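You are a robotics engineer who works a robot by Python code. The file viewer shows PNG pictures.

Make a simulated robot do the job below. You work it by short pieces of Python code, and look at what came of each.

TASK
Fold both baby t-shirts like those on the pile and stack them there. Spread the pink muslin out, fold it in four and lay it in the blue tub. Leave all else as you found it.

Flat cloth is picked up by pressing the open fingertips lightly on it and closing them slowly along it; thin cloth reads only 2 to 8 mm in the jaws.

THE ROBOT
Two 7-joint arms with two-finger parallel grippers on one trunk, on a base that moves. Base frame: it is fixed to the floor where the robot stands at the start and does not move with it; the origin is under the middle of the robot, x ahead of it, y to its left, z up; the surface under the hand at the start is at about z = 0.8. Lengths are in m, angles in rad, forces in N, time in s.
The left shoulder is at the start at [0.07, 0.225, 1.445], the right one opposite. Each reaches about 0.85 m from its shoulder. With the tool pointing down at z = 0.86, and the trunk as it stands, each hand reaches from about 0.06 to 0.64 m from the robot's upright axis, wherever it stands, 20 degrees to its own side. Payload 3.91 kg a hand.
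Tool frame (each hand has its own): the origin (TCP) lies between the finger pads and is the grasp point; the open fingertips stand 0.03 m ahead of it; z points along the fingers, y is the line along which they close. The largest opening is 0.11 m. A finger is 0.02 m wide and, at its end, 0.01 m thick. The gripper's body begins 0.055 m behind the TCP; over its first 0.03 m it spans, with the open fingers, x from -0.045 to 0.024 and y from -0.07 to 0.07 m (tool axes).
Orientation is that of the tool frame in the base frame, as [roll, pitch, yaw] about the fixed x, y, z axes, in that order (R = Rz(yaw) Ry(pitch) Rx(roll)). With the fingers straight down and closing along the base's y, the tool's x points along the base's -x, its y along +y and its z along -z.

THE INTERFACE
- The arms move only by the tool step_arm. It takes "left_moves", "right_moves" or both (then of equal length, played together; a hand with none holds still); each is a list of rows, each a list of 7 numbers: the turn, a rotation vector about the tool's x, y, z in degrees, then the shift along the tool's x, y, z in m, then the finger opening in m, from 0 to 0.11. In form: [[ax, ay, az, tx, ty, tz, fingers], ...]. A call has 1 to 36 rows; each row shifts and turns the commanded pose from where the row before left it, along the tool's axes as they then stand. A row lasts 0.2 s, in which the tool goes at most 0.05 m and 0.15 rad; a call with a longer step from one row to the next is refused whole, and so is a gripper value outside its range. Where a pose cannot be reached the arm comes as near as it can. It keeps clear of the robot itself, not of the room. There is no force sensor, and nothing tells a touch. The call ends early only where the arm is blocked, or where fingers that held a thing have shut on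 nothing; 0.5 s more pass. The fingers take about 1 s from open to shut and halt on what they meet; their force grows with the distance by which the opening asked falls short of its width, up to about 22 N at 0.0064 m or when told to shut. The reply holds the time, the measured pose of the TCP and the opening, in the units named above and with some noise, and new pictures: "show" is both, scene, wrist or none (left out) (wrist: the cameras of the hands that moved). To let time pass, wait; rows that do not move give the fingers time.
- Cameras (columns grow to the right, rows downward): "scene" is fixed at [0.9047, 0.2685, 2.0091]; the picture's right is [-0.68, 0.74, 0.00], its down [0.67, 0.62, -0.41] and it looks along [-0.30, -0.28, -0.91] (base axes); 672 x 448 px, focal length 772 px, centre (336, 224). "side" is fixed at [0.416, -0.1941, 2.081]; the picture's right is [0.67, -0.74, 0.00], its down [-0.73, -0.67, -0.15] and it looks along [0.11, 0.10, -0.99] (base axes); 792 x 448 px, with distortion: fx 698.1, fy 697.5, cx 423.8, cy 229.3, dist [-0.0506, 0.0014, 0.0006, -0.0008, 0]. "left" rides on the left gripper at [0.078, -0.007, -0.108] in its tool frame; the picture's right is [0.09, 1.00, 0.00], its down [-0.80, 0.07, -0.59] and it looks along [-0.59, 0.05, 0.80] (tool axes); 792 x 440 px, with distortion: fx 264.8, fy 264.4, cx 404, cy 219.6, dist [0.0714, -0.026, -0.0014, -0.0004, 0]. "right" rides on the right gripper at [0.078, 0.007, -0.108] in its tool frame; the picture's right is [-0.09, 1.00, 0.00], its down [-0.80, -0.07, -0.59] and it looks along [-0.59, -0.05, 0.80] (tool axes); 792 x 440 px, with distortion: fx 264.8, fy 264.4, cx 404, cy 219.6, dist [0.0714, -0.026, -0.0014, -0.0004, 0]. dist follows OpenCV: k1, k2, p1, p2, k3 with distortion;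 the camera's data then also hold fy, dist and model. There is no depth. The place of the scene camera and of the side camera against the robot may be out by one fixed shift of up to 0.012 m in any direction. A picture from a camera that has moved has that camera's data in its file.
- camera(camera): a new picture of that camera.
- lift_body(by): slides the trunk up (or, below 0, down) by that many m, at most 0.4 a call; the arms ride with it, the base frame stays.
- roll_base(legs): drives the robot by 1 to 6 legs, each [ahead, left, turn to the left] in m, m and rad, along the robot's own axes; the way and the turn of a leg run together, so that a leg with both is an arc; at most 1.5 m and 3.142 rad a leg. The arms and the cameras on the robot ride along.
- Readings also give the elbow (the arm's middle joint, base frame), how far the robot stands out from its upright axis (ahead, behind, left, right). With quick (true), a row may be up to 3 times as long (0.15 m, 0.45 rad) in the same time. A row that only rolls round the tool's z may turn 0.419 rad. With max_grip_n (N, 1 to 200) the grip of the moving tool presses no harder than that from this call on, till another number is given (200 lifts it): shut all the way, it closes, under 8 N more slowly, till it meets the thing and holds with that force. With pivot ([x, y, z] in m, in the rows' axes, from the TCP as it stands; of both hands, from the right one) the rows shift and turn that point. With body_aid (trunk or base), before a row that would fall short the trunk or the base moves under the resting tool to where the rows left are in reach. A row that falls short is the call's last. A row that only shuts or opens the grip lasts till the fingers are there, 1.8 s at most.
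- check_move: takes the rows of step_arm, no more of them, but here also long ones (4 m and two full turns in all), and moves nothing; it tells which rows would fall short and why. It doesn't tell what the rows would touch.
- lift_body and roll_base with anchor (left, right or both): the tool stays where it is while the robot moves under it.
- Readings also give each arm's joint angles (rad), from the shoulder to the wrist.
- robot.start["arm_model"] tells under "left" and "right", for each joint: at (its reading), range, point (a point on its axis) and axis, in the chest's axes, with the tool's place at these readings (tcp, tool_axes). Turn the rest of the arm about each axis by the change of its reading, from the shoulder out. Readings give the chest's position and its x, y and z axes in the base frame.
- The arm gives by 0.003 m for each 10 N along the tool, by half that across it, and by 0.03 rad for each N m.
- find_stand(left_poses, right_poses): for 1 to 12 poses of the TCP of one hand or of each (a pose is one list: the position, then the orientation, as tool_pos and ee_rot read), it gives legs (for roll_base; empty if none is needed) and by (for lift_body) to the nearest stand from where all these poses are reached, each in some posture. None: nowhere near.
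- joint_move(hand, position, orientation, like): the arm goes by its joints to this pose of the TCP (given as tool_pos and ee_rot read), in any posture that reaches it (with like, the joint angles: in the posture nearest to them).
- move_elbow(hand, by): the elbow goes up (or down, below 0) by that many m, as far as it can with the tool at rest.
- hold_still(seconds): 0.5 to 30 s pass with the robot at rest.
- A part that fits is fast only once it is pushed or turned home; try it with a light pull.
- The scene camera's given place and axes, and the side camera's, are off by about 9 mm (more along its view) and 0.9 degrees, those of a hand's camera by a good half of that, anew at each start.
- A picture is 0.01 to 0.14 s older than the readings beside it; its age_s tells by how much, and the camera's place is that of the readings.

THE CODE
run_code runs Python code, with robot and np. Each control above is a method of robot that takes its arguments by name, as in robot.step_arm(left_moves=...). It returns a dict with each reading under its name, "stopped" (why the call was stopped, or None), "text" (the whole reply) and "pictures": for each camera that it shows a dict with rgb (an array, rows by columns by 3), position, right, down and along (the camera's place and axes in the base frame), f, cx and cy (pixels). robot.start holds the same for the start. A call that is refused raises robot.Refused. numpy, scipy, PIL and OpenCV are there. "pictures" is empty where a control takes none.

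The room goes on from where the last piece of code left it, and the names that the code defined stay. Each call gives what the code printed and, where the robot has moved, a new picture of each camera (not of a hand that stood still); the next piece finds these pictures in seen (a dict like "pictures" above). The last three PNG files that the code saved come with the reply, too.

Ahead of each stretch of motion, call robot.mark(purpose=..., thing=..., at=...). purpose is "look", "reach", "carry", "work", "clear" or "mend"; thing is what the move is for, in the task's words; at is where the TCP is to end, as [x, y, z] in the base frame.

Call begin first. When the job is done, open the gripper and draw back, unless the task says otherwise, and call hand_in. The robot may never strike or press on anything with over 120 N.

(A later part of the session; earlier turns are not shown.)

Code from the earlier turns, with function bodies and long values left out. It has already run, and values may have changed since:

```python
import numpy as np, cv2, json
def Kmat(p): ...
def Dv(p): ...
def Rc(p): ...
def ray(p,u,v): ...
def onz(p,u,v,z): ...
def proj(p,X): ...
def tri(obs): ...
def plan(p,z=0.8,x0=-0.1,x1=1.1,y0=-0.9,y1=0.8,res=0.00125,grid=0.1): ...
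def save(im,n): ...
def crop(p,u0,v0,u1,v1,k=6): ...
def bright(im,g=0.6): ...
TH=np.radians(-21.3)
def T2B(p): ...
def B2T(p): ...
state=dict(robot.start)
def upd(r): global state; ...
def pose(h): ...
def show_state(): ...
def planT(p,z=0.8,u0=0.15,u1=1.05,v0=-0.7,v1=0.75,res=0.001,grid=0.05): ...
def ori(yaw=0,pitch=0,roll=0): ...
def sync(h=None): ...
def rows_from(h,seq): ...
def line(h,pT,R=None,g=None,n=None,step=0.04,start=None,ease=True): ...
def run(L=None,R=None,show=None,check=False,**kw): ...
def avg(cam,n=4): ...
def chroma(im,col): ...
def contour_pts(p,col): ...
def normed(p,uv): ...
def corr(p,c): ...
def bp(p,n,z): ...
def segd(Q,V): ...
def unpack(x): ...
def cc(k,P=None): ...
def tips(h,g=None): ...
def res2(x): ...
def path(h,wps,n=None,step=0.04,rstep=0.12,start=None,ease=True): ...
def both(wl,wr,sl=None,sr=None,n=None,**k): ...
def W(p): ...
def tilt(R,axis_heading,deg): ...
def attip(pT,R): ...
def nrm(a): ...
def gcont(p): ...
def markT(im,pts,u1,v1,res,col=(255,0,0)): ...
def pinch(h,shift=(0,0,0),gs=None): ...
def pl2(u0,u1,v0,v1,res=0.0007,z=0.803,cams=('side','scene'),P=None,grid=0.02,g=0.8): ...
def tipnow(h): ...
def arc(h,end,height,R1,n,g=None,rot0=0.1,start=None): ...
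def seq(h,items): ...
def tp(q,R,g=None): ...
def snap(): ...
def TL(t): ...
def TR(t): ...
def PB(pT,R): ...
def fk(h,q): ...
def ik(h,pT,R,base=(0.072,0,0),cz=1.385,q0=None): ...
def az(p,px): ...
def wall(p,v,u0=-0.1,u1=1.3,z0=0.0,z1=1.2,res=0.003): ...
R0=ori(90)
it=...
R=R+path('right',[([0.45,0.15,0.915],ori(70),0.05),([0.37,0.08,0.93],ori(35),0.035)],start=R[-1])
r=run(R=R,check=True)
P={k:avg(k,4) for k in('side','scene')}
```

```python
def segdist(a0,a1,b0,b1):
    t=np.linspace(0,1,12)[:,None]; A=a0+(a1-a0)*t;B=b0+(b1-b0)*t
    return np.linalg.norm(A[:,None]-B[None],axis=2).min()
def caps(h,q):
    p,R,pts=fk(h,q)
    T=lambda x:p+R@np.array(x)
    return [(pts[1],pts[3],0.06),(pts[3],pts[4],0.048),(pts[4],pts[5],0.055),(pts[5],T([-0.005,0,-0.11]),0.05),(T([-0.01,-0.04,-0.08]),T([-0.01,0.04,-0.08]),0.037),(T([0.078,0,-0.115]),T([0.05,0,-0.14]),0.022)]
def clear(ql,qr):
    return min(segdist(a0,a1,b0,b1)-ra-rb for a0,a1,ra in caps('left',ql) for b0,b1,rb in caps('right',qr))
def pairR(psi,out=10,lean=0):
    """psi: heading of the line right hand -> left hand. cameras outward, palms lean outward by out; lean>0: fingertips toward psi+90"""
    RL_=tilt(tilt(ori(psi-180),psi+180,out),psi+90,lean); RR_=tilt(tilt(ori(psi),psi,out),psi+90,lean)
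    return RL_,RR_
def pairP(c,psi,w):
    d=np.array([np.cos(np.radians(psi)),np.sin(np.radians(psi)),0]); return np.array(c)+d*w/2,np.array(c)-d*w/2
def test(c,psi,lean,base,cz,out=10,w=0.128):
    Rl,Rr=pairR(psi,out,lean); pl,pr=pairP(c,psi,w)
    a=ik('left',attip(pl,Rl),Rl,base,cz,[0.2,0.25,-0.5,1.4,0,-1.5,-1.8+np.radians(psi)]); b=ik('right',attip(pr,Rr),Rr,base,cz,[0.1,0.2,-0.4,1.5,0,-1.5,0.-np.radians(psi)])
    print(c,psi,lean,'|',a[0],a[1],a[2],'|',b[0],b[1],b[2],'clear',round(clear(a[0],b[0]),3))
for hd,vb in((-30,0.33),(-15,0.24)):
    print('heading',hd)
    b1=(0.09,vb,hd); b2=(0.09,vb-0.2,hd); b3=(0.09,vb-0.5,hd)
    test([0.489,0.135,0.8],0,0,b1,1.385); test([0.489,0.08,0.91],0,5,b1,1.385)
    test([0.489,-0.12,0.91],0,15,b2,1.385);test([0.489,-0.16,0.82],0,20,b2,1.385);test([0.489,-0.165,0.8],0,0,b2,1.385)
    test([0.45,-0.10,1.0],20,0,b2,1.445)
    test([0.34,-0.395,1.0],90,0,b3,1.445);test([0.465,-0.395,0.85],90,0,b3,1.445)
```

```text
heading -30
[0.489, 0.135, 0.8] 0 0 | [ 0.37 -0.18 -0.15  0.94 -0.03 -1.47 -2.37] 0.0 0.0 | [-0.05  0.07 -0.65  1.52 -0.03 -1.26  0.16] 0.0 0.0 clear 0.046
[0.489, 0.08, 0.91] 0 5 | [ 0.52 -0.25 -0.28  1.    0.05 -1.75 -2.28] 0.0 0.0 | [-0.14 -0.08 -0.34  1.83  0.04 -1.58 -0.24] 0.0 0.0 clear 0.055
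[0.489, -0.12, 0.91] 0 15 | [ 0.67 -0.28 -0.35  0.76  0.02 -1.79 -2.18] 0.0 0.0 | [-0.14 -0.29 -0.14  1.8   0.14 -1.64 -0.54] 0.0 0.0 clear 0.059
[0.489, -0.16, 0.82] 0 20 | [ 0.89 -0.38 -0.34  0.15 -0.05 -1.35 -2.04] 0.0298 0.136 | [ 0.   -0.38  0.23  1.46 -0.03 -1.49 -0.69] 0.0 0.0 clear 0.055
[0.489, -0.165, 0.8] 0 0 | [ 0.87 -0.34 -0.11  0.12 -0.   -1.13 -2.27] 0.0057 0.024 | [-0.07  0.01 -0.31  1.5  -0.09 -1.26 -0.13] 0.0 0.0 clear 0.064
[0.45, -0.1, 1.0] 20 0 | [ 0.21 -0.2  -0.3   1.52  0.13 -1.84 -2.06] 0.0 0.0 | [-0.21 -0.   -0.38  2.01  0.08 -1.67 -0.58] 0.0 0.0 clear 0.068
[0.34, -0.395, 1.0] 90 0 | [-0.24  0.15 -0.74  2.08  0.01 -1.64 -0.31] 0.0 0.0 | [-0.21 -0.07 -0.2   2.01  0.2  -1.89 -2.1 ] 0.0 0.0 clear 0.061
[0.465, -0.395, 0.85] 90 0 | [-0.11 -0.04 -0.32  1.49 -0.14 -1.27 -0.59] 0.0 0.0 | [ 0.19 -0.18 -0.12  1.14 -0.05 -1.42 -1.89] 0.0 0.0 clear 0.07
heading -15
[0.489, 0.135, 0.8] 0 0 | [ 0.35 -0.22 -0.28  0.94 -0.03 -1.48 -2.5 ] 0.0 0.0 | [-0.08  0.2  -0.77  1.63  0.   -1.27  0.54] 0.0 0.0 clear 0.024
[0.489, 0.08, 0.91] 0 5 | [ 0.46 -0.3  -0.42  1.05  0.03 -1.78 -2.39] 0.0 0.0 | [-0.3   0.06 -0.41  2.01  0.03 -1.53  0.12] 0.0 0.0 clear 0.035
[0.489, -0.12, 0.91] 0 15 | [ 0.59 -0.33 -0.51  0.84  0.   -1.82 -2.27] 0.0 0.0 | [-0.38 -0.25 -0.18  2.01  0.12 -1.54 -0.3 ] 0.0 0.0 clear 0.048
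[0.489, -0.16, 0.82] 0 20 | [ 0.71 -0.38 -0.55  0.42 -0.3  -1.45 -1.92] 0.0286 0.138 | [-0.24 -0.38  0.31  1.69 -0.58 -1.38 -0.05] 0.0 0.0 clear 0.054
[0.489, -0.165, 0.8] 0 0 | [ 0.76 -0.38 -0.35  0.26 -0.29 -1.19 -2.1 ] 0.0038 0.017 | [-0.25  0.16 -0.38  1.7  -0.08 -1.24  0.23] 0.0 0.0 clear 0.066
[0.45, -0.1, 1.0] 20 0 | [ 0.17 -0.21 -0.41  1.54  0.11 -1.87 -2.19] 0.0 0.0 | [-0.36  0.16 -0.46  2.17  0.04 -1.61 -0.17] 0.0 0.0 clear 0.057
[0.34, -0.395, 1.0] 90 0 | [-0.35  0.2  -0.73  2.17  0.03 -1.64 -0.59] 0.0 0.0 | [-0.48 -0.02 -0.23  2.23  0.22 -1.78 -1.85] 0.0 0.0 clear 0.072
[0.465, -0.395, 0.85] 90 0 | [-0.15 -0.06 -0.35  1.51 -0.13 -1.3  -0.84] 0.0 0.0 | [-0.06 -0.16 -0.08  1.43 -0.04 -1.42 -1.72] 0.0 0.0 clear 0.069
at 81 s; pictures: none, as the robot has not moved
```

```python
for hd,ub,vb in((-25,0.10,0.30),(-30,0.10,0.32)):
    print('heading',hd)
    b1=(ub,vb,hd); b2=(ub,vb-0.225,hd); b3=(ub,vb-0.47,hd)
    test([0.489,0.135,0.8],0,0,b1,1.385,8); test([0.489,0.10,0.90],0,8,b1,1.385,8)
    test([0.489,-0.16,0.82],0,22,b2,1.385,8);test([0.489,-0.165,0.8],0,0,b2,1.385,8)
    test([0.47,-0.09,1.0],20,0,b2,1.445,8)
    test([0.34,-0.395,1.0],90,0,b3,1.445,8);test([0.465,-0.395,0.85],90,0,b3,1.445,8)
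Rl,Rr=pairR(0,8); pl,pr=pairP([0.489,0.135,0.8],0,0.128)
print(robot.find_stand(left_poses=[PB(attip(pl,Rl),Rl)],right_poses=[PB(attip(pr,Rr),Rr)])['text'])
```

```text
heading -25
[0.489, 0.135, 0.8] 0 0 | [ 0.3  -0.18 -0.25  1.02 -0.03 -1.47 -2.37] 0.0 0.0 | [-0.09  0.12 -0.67  1.58 -0.03 -1.3   0.28] 0.0 0.0 clear 0.034
[0.489, 0.1, 0.9] 0 8 | [ 0.44 -0.22 -0.4   1.1   0.03 -1.78 -2.27] 0.0 0.0 | [-0.23 -0.08 -0.35  1.89  0.05 -1.57 -0.16] 0.0 0.0 clear 0.043
[0.489, -0.16, 0.82] 0 22 | [ 0.81 -0.38 -0.47  0.25 -0.15 -1.44 -1.96] 0.0176 0.082 | [-0.11 -0.38  0.28  1.55 -0.52 -1.48 -0.2 ] 0.0 0.0 clear 0.052
[0.489, -0.165, 0.8] 0 0 | [ 0.56 -0.3  -0.28  0.61 -0.05 -1.33 -2.25] 0.0 0.0 | [-0.15  0.08 -0.41  1.6  -0.06 -1.3   0.04] 0.0 0.0 clear 0.051
[0.47, -0.09, 1.0] 20 0 | [ 0.14 -0.14 -0.32  1.62  0.14 -1.87 -2.15] 0.0 0.0 | [-0.19  0.07 -0.53  2.02  0.02 -1.69 -0.28] 0.0 0.0 clear 0.048
[0.34, -0.395, 1.0] 90 0 | [-0.17  0.11 -0.83  2.02 -0.03 -1.69 -0.27] 0.0 0.0 | [-0.31 -0.03 -0.14  2.11  0.22 -1.86 -2.09] 0.0 0.0 clear 0.053
[0.465, -0.395, 0.85] 90 0 | [-0.04 -0.04 -0.46  1.42 -0.11 -1.3  -0.57] 0.0 0.0 | [ 0.09 -0.14 -0.08  1.28 -0.03 -1.44 -1.88] 0.0 0.0 clear 0.058
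heading -30
[0.489, 0.135, 0.8] 0 0 | [ 0.29 -0.16 -0.2   1.05 -0.03 -1.47 -2.35] 0.0 0.0 | [-0.05  0.08 -0.67  1.53 -0.03 -1.3   0.19] 0.0 0.0 clear 0.036
[0.489, 0.1, 0.9] 0 8 | [ 0.43 -0.19 -0.35  1.12  0.05 -1.79 -2.26] 0.0 0.0 | [-0.17 -0.11 -0.36  1.82  0.04 -1.59 -0.22] 0.0 0.0 clear 0.044
[0.489, -0.16, 0.82] 0 22 | [ 0.88 -0.38 -0.39  0.13 -0.02 -1.4  -2.06] 0.0149 0.069 | [-0.06 -0.38  0.2   1.49 -0.27 -1.51 -0.43] 0.0 0.0 clear 0.052
[0.489, -0.165, 0.8] 0 0 | [ 0.55 -0.26 -0.24  0.65 -0.06 -1.34 -2.22] 0.0 0.0 | [-0.09  0.04 -0.42  1.53 -0.06 -1.3  -0.04] 0.0 0.0 clear 0.053
[0.47, -0.09, 1.0] 20 0 | [ 0.13 -0.12 -0.28  1.64  0.16 -1.87 -2.13] 0.0 0.0 | [-0.14  0.03 -0.53  1.97  0.02 -1.7  -0.36] 0.0 0.0 clear 0.05
[0.34, -0.395, 1.0] 90 0 | [-0.16  0.11 -0.8   2.01 -0.02 -1.69 -0.22] 0.0 0.0 | [-0.22 -0.04 -0.17  2.03  0.2  -1.88 -2.13] 0.0 0.0 clear 0.049
[0.465, -0.395, 0.85] 90 0 | [-0.05 -0.04 -0.42  1.44 -0.11 -1.29 -0.52] 0.0 0.0 | [ 0.18 -0.15 -0.12  1.18 -0.04 -1.42 -1.9 ] 0.0 0.0 clear 0.057
legs: []
by: -0.2
at 81 s; pictures: scene, side
```

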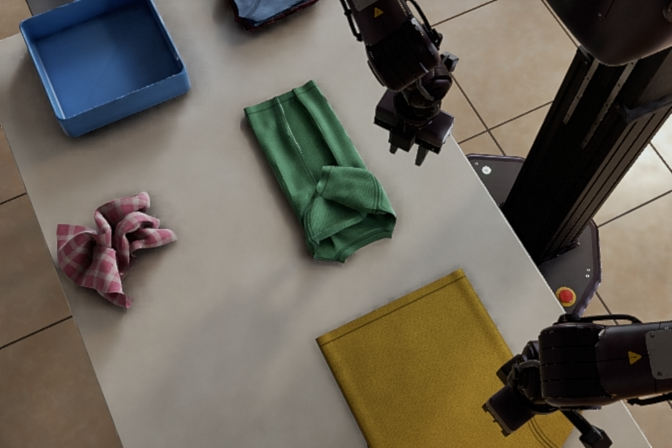

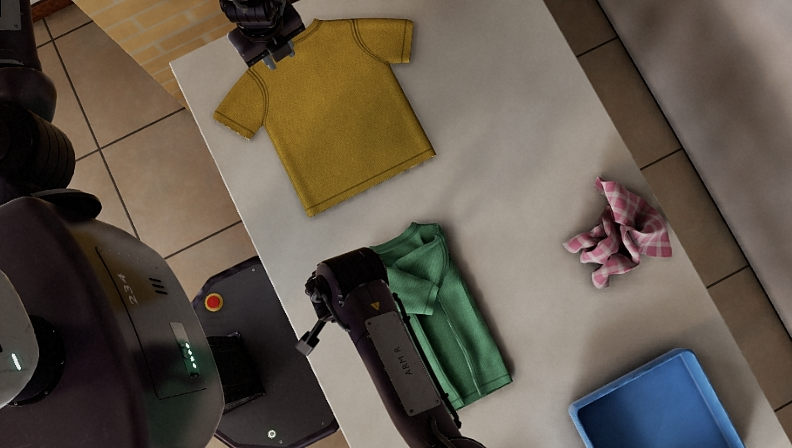

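```python
def basenow():
    b=state['robot x, y, heading']; return np.r_[B2T([b[0],b[1],0])[:2],b[2]-TH]
def leg_to(u,v,hd,frm=None):
    b=basenow() if frm is None else frm; dth=np.radians(hd)-b[2]; a=b[2]+dth/2
    d=np.array([u,v])-b[:2]; k=1/np.sinc(dth/2/np.pi)
    return [float(k*(np.cos(a)*d[0]+np.sin(a)*d[1])),float(k*(-np.sin(a)*d[0]+np.cos(a)*d[1])),float(dth)]
def goto(u,v,hd,**k):
    r=upd(robot.roll_base(legs=[leg_to(u,v,hd)],**k)); sync(); print('base',basenow().round(3),r['stopped']); return r
def jm(h,pT,R,like):
    r=upd(robot.joint_move(hand=h,position=W(pT),orientation=[float(a) for a in R.as_euler('xyz')],like=[float(a) for a in like])); sync(h); print(h,r['stopped']); return r
robot.mark(purpose='reach',thing='green t-shirt, both shoulders',at=W([0.489,0.135,0.83]))
goto(0.10,0.295,-25)
Rl,Rr=pairR(0,8); b=basenow(); bb=(b[0],b[1],np.degrees(b[2]))
pr=attip([0.415,0.125,0.875],Rr); pl=attip([0.56,0.145,0.875],Rl)
ql=ik('left',pl,Rl,bb,1.385,[0.2,0.25,-0.5,1.4,0,-1.5,-2.2]); qr=ik('right',pr,Rr,bb,1.385,[0.1,0.2,-0.4,1.5,0,-1.5,0.]); print(ql,qr)
show_state()
```

```text
base [ 0.106  0.294 -0.427] None
(array([ 0.24, -0.16, -0.28,  1.32,  0.07, -1.7 , -2.46]), np.float64(0.0), np.float64(0.0)) (array([-0.16,  0.16, -0.64,  1.86, -0.05, -1.5 ,  0.28]), np.float64(0.0), np.float64(0.0))
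left T [0.6023 0.502  0.9804] z [ 0. -0. -1.] y [ 0.97 -0.25  0.  ] g 0.0286 elbowT [0.44 0.71 1.37] [1.545, 1.4, -2.028, 1.878, -1.105, -0.147, 0.62]
right T [0.3596 0.1435 0.9301] z [ 0.  0. -1.] y [-0.18  0.98  0.  ] g 0.0348 elbowT [ 0.28 -0.12  1.27] [1.187, 0.33, -1.862, 1.874, -1.272, -0.476, 2.482]
t 83.1 baseT [0.106 0.294 0.   ] -0.427 chest z 1.3849 stopped None
at 83 s; pictures: scene, right, left, side
```

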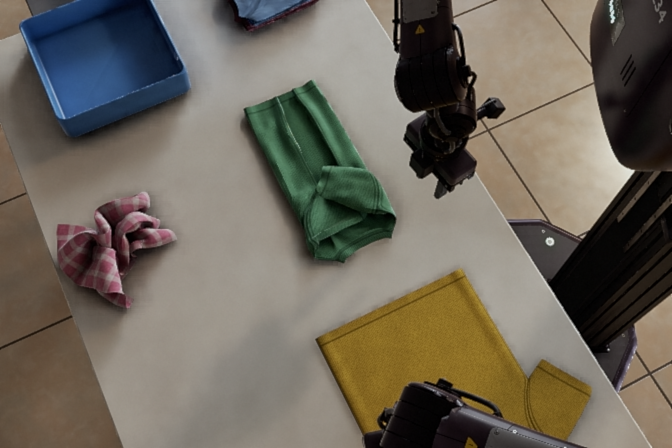

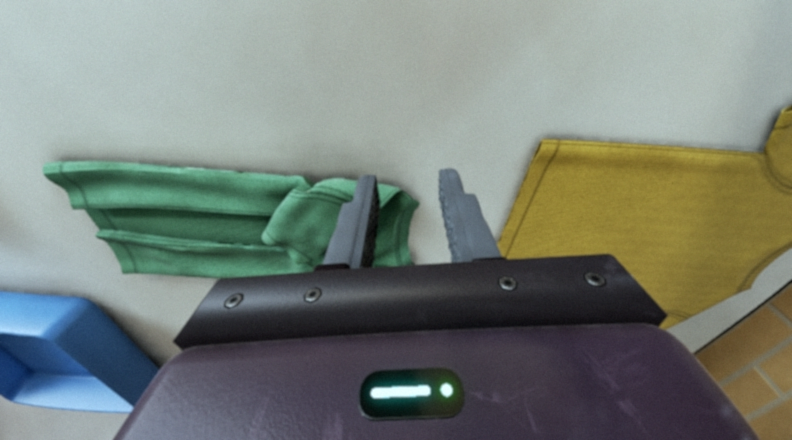

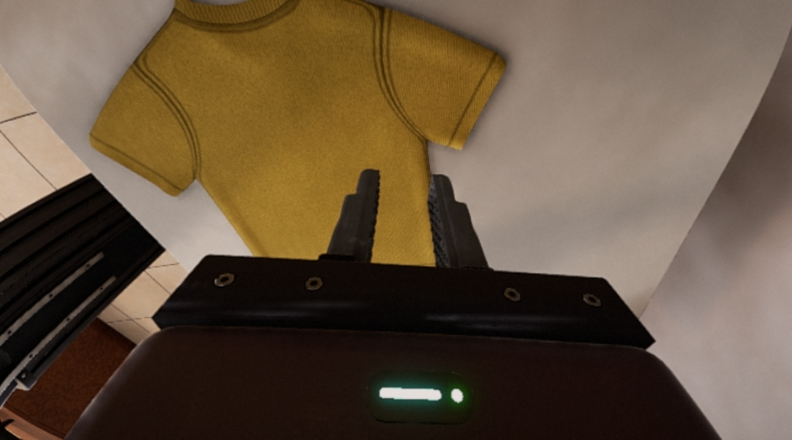

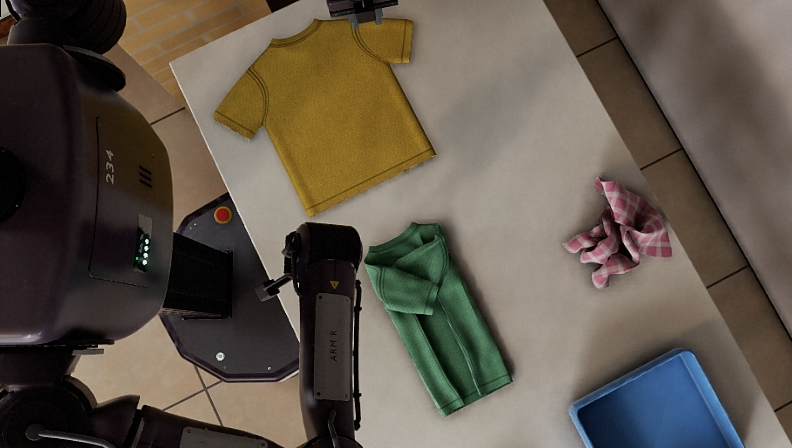

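```python
pr=attip([0.405,0.135,0.89],Rr); pl=attip([0.562,0.15,0.885],Rl)
jm('right',pr,Rr,qr[0]); jm('left',pl,Rl,ql[0]); show_state()
P={k:avg(k,3) for k in('side','scene','left','right')}
save(np.hstack([bright(planT(cc(k,P),0.805,0.39,0.61,0.02,0.2,0.0004,0.02),0.7) for k in('left','right','scene')]),'a.png')
```

```text
right None
Traceback (most recent call last):
  File "code42", line 3, in <module>
    jm('right',pr,Rr,qr[0]); jm('left',pl,Rl,ql[0]); show_state()
                             ~~^^^^^^^^^^^^^^^^^^^^
  File "code41", line 11, in jm
    r=upd(robot.joint_move(hand=h,position=W(pT),orientation=[float(a) for a in R.as_euler('xyz')],like=[float(a) for a in like])); sync(h); print(h,r['stopped']); return r
          ~~~~~~~~~~~~~~~~^^^^^^^^^^^^^^^^^^^^^^^^^^^^^^^^^^^^^^^^^^^^^^^^^^^^^^^^^^^^^^^^^^^^^^^^^^^^^^^^^^^^^^^^^^^^^^^^^^^^^^^
Refused: it found no way there; nothing moved
at 86 s; pictures: scene, right, side
```

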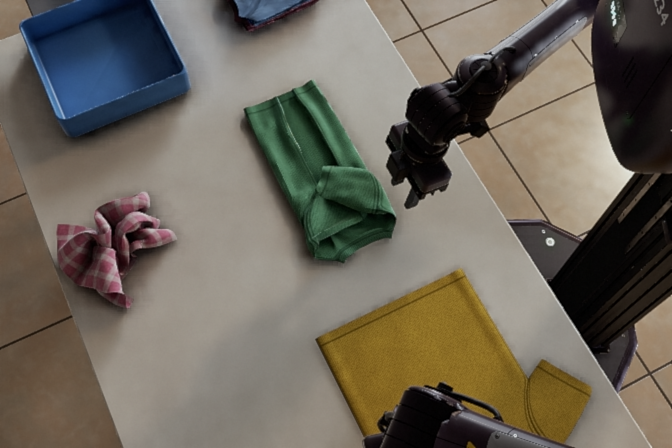

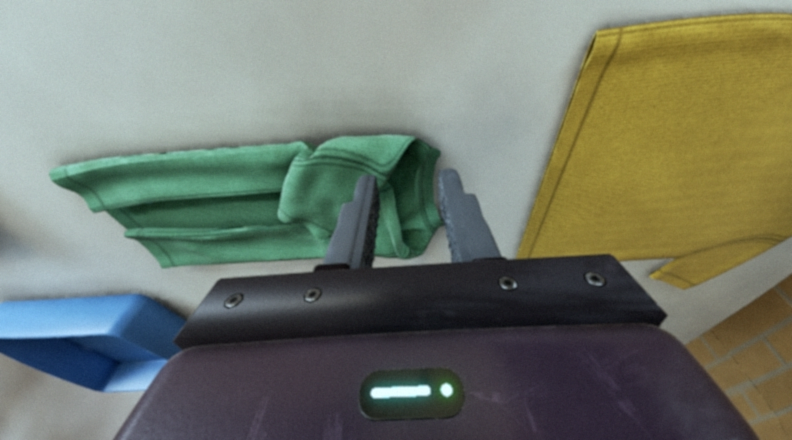

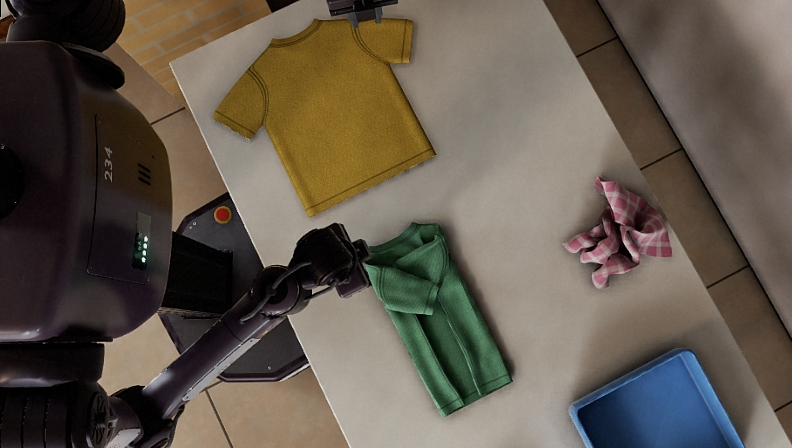

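```python
show_state()
L=path('left',[(pl+[0.02,0.1,0.03],ori(-160),0.036),(pl,Rl,0.036)]); run(L,check=True)
q0=np.array(state['left_joint angles'])
for tgt in(pl,pl+[0.01,0.1,0.02]):
    q1=ik('left',tgt,Rl,bb,1.385,[0.2,0.25,-0.5,1.4,0,-1.5,-2.2])[0]; print(q1)
    for t in np.linspace(0,1,6):
        q=q0+(q1-q0)*t; p_,R_,_=fk('left',q); print('  ',p_.round(2),R_[:,2].round(2),round(clear(q,np.array(state['right_joint angles'])),3))
```

```text
left T [0.6032 0.5048 0.979 ] z [-0. -0. -1.] y [ 0.97 -0.25 -0.  ] g 0.0286 elbowT [0.44 0.71 1.37] [1.545, 1.396, -2.028, 1.873, -1.103, -0.143, 0.62]
right T [0.4003 0.1353 0.9195] z [ 0.14  0.   -0.99] y [-0.  1.  0.] g 0.0348 elbowT [0.02 0.04 1.09] [-0.157, 0.176, -0.693, 1.915, 0.056, -1.546, 0.222]
t 86.5 baseT [0.106 0.295 0.   ] -0.427 chest z 1.3846 stopped None
every row is in reach
[ 0.23 -0.15 -0.28  1.36  0.08 -1.73 -2.48]
   [ 0.36  0.4  -0.4 ] [ 0.01 -0.   -1.  ] 0.299
   [ 0.52  0.29 -0.38] [ 0.42  0.01 -0.91] 0.243
   [ 0.61  0.15 -0.34] [ 0.69 -0.06 -0.72] 0.162
   [ 0.64  0.08 -0.31] [ 0.75  0.01 -0.66] 0.126
   [ 0.61  0.08 -0.37] [ 0.49  0.11 -0.86] 0.101
   [ 0.47  0.06 -0.47] [-0.13 -0.05 -0.99] 0.047
[ 0.08 -0.04 -0.16  1.63  0.18 -1.84 -2.73]
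   [ 0.36  0.4  -0.4 ] [ 0.01 -0.   -1.  ] 0.299
   [ 0.51  0.28 -0.38] [ 0.44 -0.01 -0.9 ] 0.231
   [ 0.59  0.14 -0.33] [ 0.71 -0.09 -0.69] 0.147
   [ 0.62  0.1  -0.29] [ 0.77  0.01 -0.63] 0.119
   [ 0.58  0.13 -0.34] [ 0.5   0.15 -0.85] 0.116
   [ 0.44  0.16 -0.45] [-0.13 -0.05 -0.99] 0.103
at 86 s; pictures: scene, side
```

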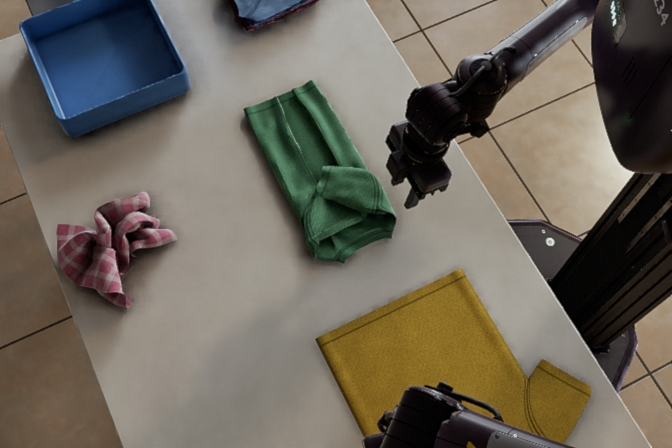

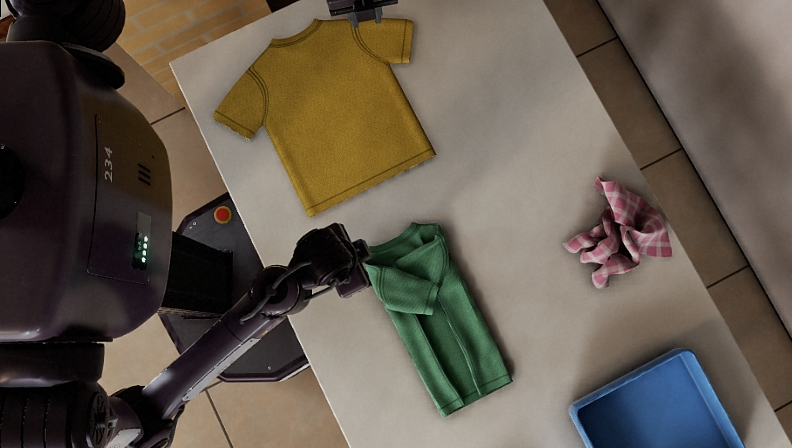

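```python
run(L); show_state()
P={k:avg(k,3) for k in('side','scene','left','right')}
save(np.hstack([bright(planT(cc(k,P),0.805,0.39,0.61,0.02,0.2,0.0004,0.02),0.7) for k in('left','right','scene')]),'a.png')
```

```text
left err mm [0.5 1.3 0.5] deg 0.3 g 0.0346
left T [0.5667 0.1513 0.9152] z [-0.14 -0.   -0.99] y [ 0. -1.  0.] g 0.0346 elbowT [0.54 0.39 1.32] [1.395, 0.229, -2.035, 1.218, -1.051, 0.145, -0.108]
right T [0.4006 0.135  0.9202] z [ 0.14  0.   -0.99] y [-0.01  1.    0.  ] g 0.0348 elbowT [0.03 0.04 1.09] [-0.152, 0.18, -0.703, 1.918, 0.058, -1.55, 0.229]
t 89.7 baseT [0.106 0.295 0.   ] -0.427 chest z 1.3846 stopped None
at 90 s; pictures: scene, left, side, a.png
```

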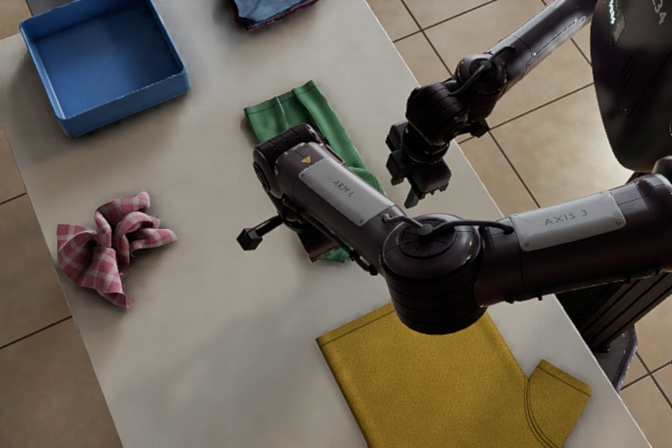

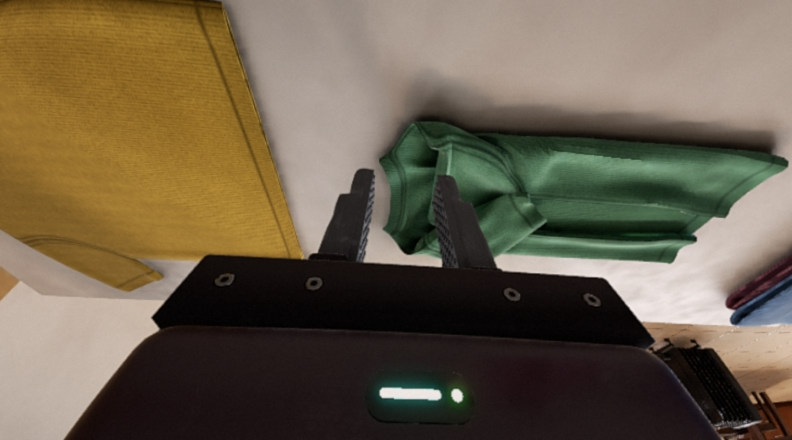

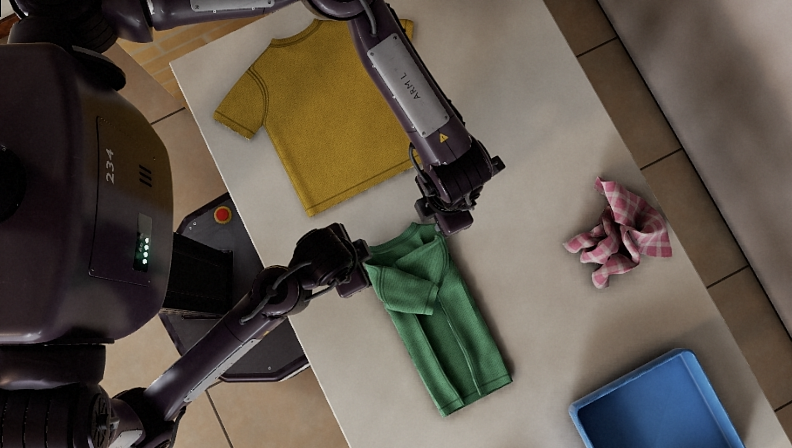

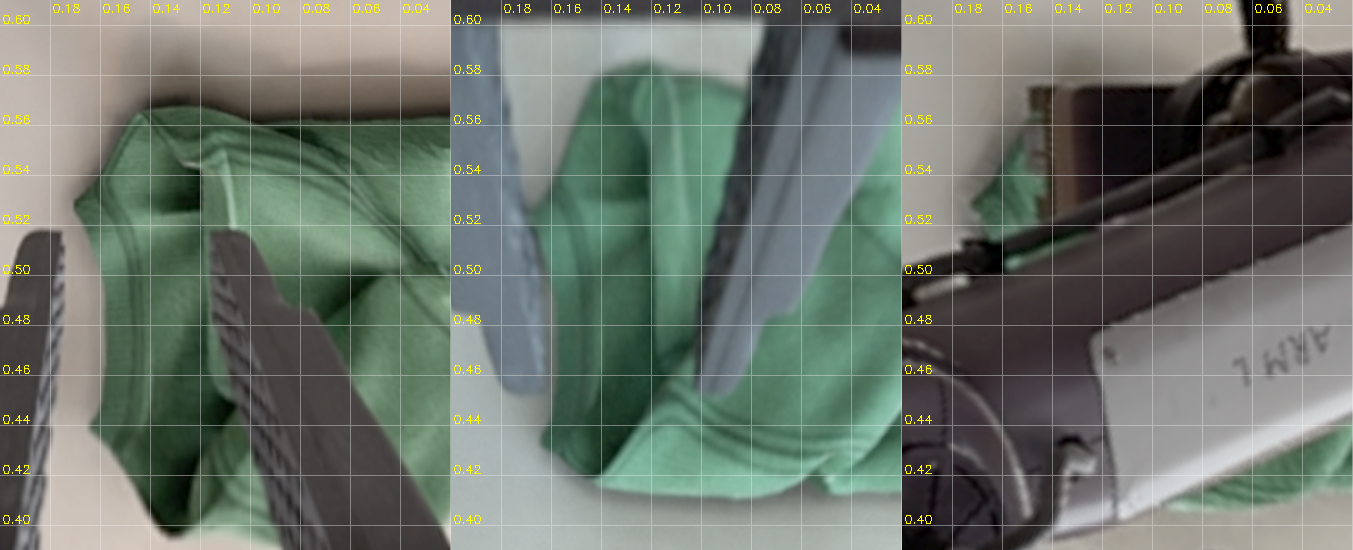

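```python
GO=0.034
gl=np.array([0.551,0.1345,0.802]); gr=np.array([0.426,0.1365,0.802])
L,R=both([tp(gl+[0.001,0,0.04],Rl,GO),tp(gl,Rl,GO)],[tp(gr+[-0.002,0,0.04],Rr,GO),tp(gr,Rr,GO)],step=0.018)
r=run(L,R,check=True)
if 'short' not in r['text']:
    run(L,R); show_state()
```

```text
every row is in reach
left err mm [0.8 0.5 2.7] deg 0.5 g 0.0343
right err mm [ 0.5 -0.3  2.2] deg 0.6 g 0.0341
left T [0.5559 0.135  0.8344] z [-0.14 -0.01 -0.99] y [ 0.   -1.    0.01] g 0.0343 elbowT [0.51 0.35 1.27] [1.211, 0.058, -2.101, 0.895, -0.941, 0.171, -0.192]
right T [0.4224 0.1362 0.8339] z [ 0.15 -0.01 -0.99] y [ 0.    1.   -0.01] g 0.0341 elbowT [0.05 0.04 1.09] [-0.075, 0.136, -0.712, 1.595, -0.017, -1.307, 0.314]
t 91.7 baseT [0.106 0.295 0.   ] -0.427 chest z 1.3853 stopped None
at 92 s; pictures: scene, right, left, side
```

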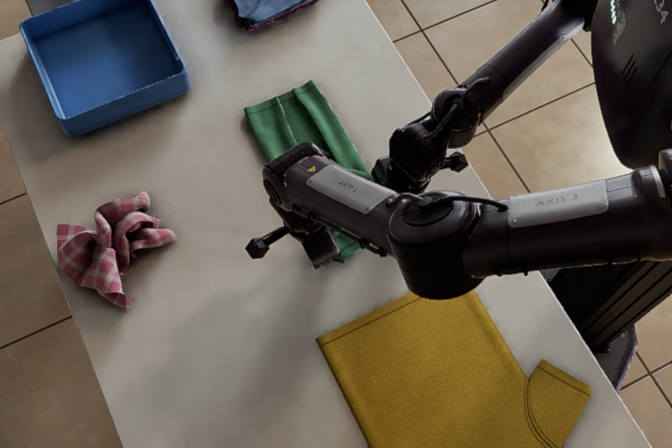

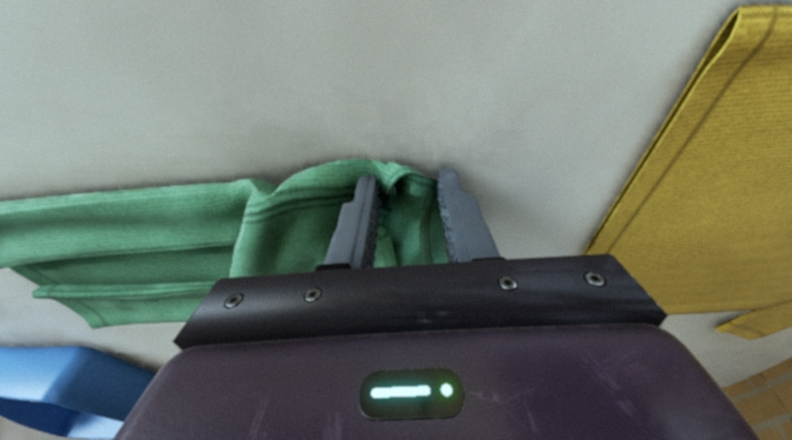

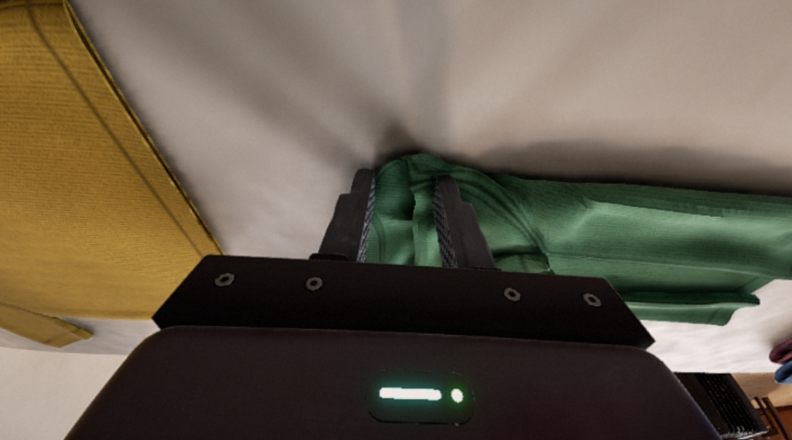

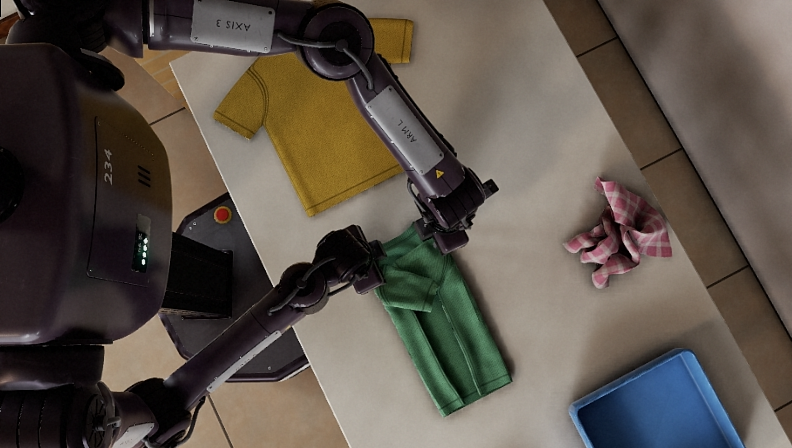

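```python
robot.mark(purpose='work',thing='green t-shirt: fold the top half onto the hem',at=W([0.49,-0.137,0.85]))
run(pinch('left',[0,-0.011,0]),pinch('right',[0,-0.011,0]))
print(tipnow('left'),tipnow('right'))
Rl1,Rr1=pairR(0,8,6)
L,R=both([tp([0.552,0.119,0.84],Rl),tp([0.553,0.085,0.905],Rl1)],[tp([0.426,0.121,0.84],Rr),tp([0.425,0.085,0.905],Rr1)],step=0.02)
r=run(L,R,check=True)
if 'short' not in r['text'] and min(state['left_grip_width'],state['right_grip_width'])>0.002:
    run(L,R); show_state()
```

```text
left err mm [ 1.2 -1.   2.7] deg 0.5 g 0.0024
right err mm [ 1.  -1.3  2.6] deg 0.5 g 0.0053
[0.551  0.1235 0.802 ] [0.426  0.1255 0.802 ]
every row is in reach
left err mm [ 0.8  1.3 -0. ] deg 0.2 g 0.0022
right err mm [ 0.3 -0.6  0.9] deg 0.4 g 0.0036
left T [0.558  0.0832 0.9345] z [-0.14  0.1  -0.99] y [-0.   -0.99 -0.1 ] g 0.0022 elbowT [0.5  0.3  1.32] [1.382, -0.106, -2.047, 0.826, -1.223, 0.279, -0.143]
right T [0.4211 0.0813 0.9354] z [ 0.14  0.1  -0.98] y [0.   0.99 0.1 ] g 0.0036 elbowT [0.03 0.1  1.09] [-0.227, -0.054, -0.316, 1.918, -0.194, -1.587, 0.059]
t 96.3 baseT [0.106 0.295 0.   ] -0.427 chest z 1.3852 stopped None
at 96 s; pictures: scene, right, left, side
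```

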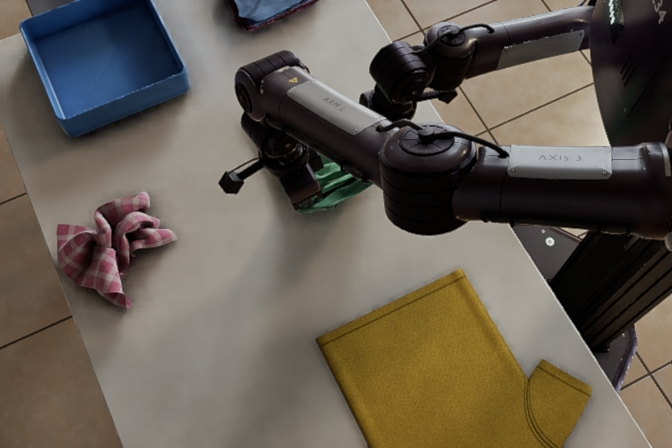

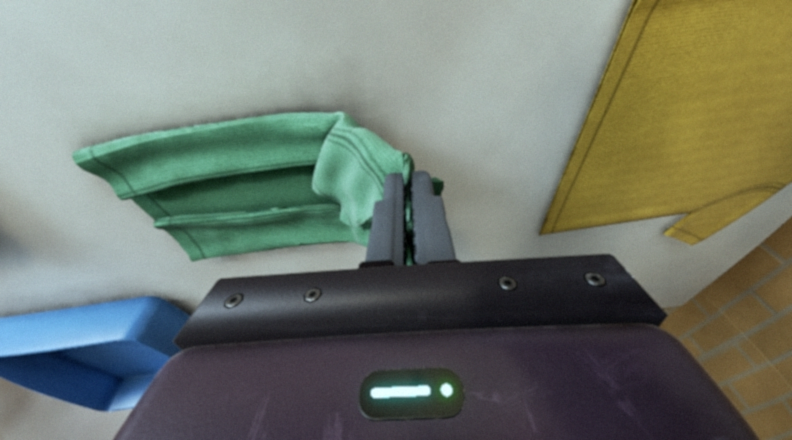

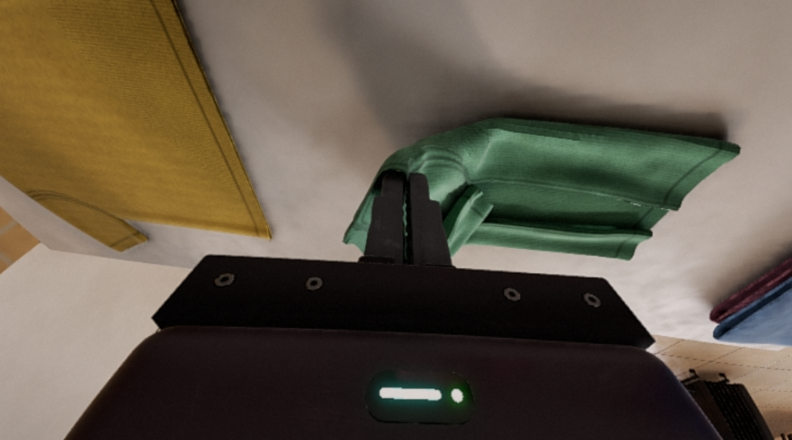

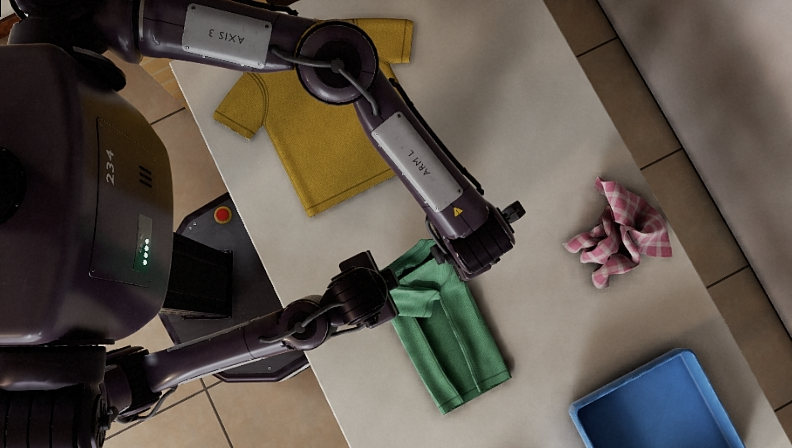

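```python
P={k:avg(k,4) for k in('side','scene','left','right')}
save(np.hstack([bright(crop(P['left'],330,100,520,270,4),0.55),bright(crop(P['right'],290,100,480,270,4),0.8)]),'a.png')
save(np.hstack([bright(crop(P['side'],370,220,500,340,6),0.6),bright(crop(P['scene'],270,120,400,240,6),0.6)]),'b.png')
```

```text
at 96 s; pictures: a.png, b.png
```

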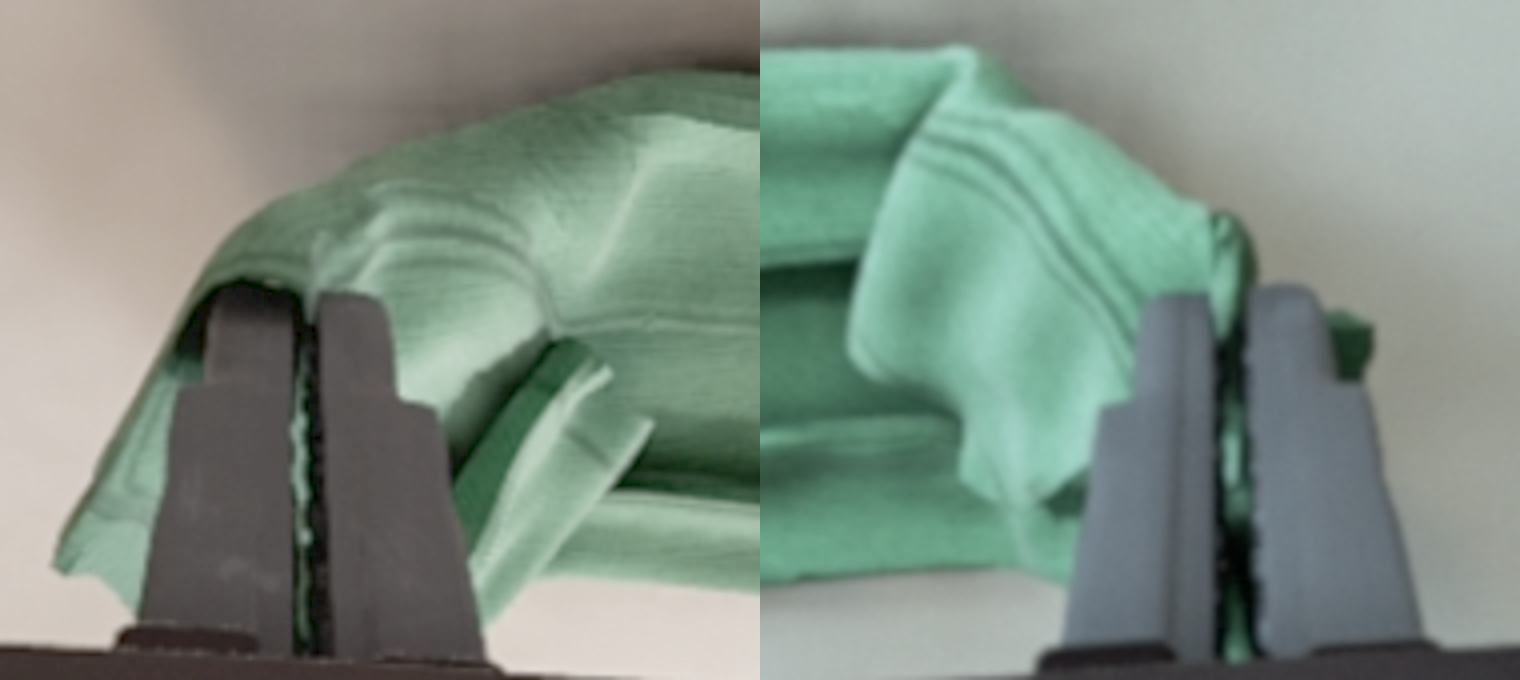

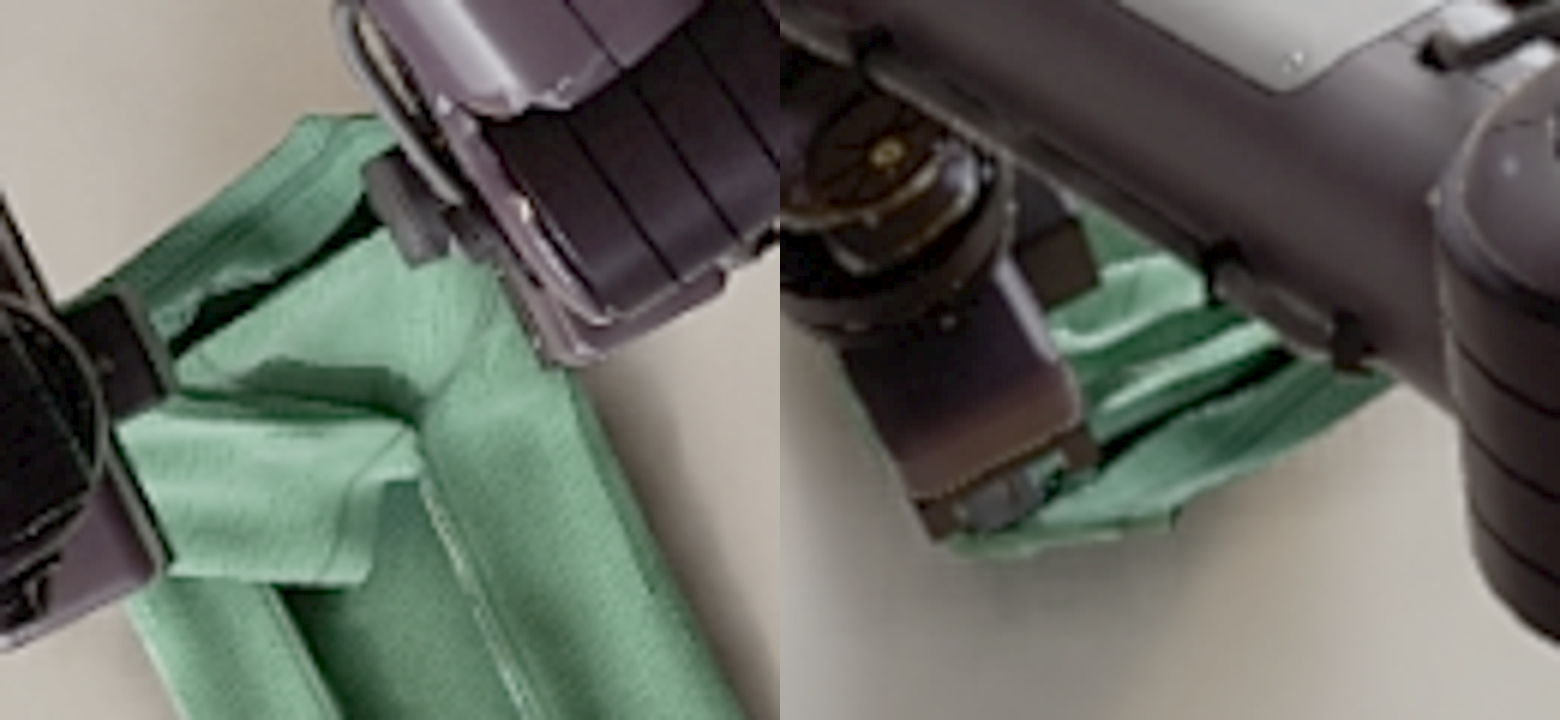

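```python
robot.mark(purpose='mend',thing='green t-shirt: new grip on the far shoulder',at=W([0.553,0.135,0.84]))
Rl2=tilt(Rl,-90,7)
L,R=both([tp([0.553,0.125,0.845],Rl),tp([0.553,0.133,0.812],Rl2)],[tp([0.426,0.124,0.845],Rr),tp([0.426,0.128,0.808],Rr)],step=0.02)
L=L+seq('left',[([0.553,0.133,0.812],Rl2,0.02),([0.553,0.135,0.814],Rl2,0.034),([0.553,0.137,0.822],Rl2,0.036)])
r=run(L,R,check=True)
if 'short' not in r['text']:
    run(L,R); show_state()
P={k:avg(k,3) for k in('side','scene','left','right')}
save(np.hstack([bright(crop(P['left'],330,100,520,270,4),0.55),bright(crop(P['right'],290,100,480,270,4),0.8)]),'a.png')
save(np.hstack([bright(planT(cc(k,P),0.805,0.39,0.61,0.02,0.2,0.0004,0.02),0.6) for k in('left','side','scene')]),'b.png')
```

```text
every row is in reach
left err mm [ 1.4  1.5 -0.2] deg 0.1 g 0.0343
right err mm [ 1.2 -0.9  0.3] deg 0.3 g 0.0036
left T [0.5585 0.1421 0.8513] z [-0.14 -0.12 -0.98] y [-0.   -0.99  0.12] g 0.0343 elbowT [0.53 0.4  1.28] [1.248, 0.227, -2.049, 1.119, -0.85, 0.098, -0.195]
right T [0.423  0.1271 0.838 ] z [ 0.14  0.   -0.99] y [0. 1. 0.] g 0.0036 elbowT [0.05 0.04 1.09] [-0.087, 0.136, -0.672, 1.616, -0.049, -1.319, 0.304]
t 99.8 baseT [0.106 0.295 0.   ] -0.427 chest z 1.3851 stopped None
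at 100 s; pictures: scene, right, left, side, a.png, b.png
```

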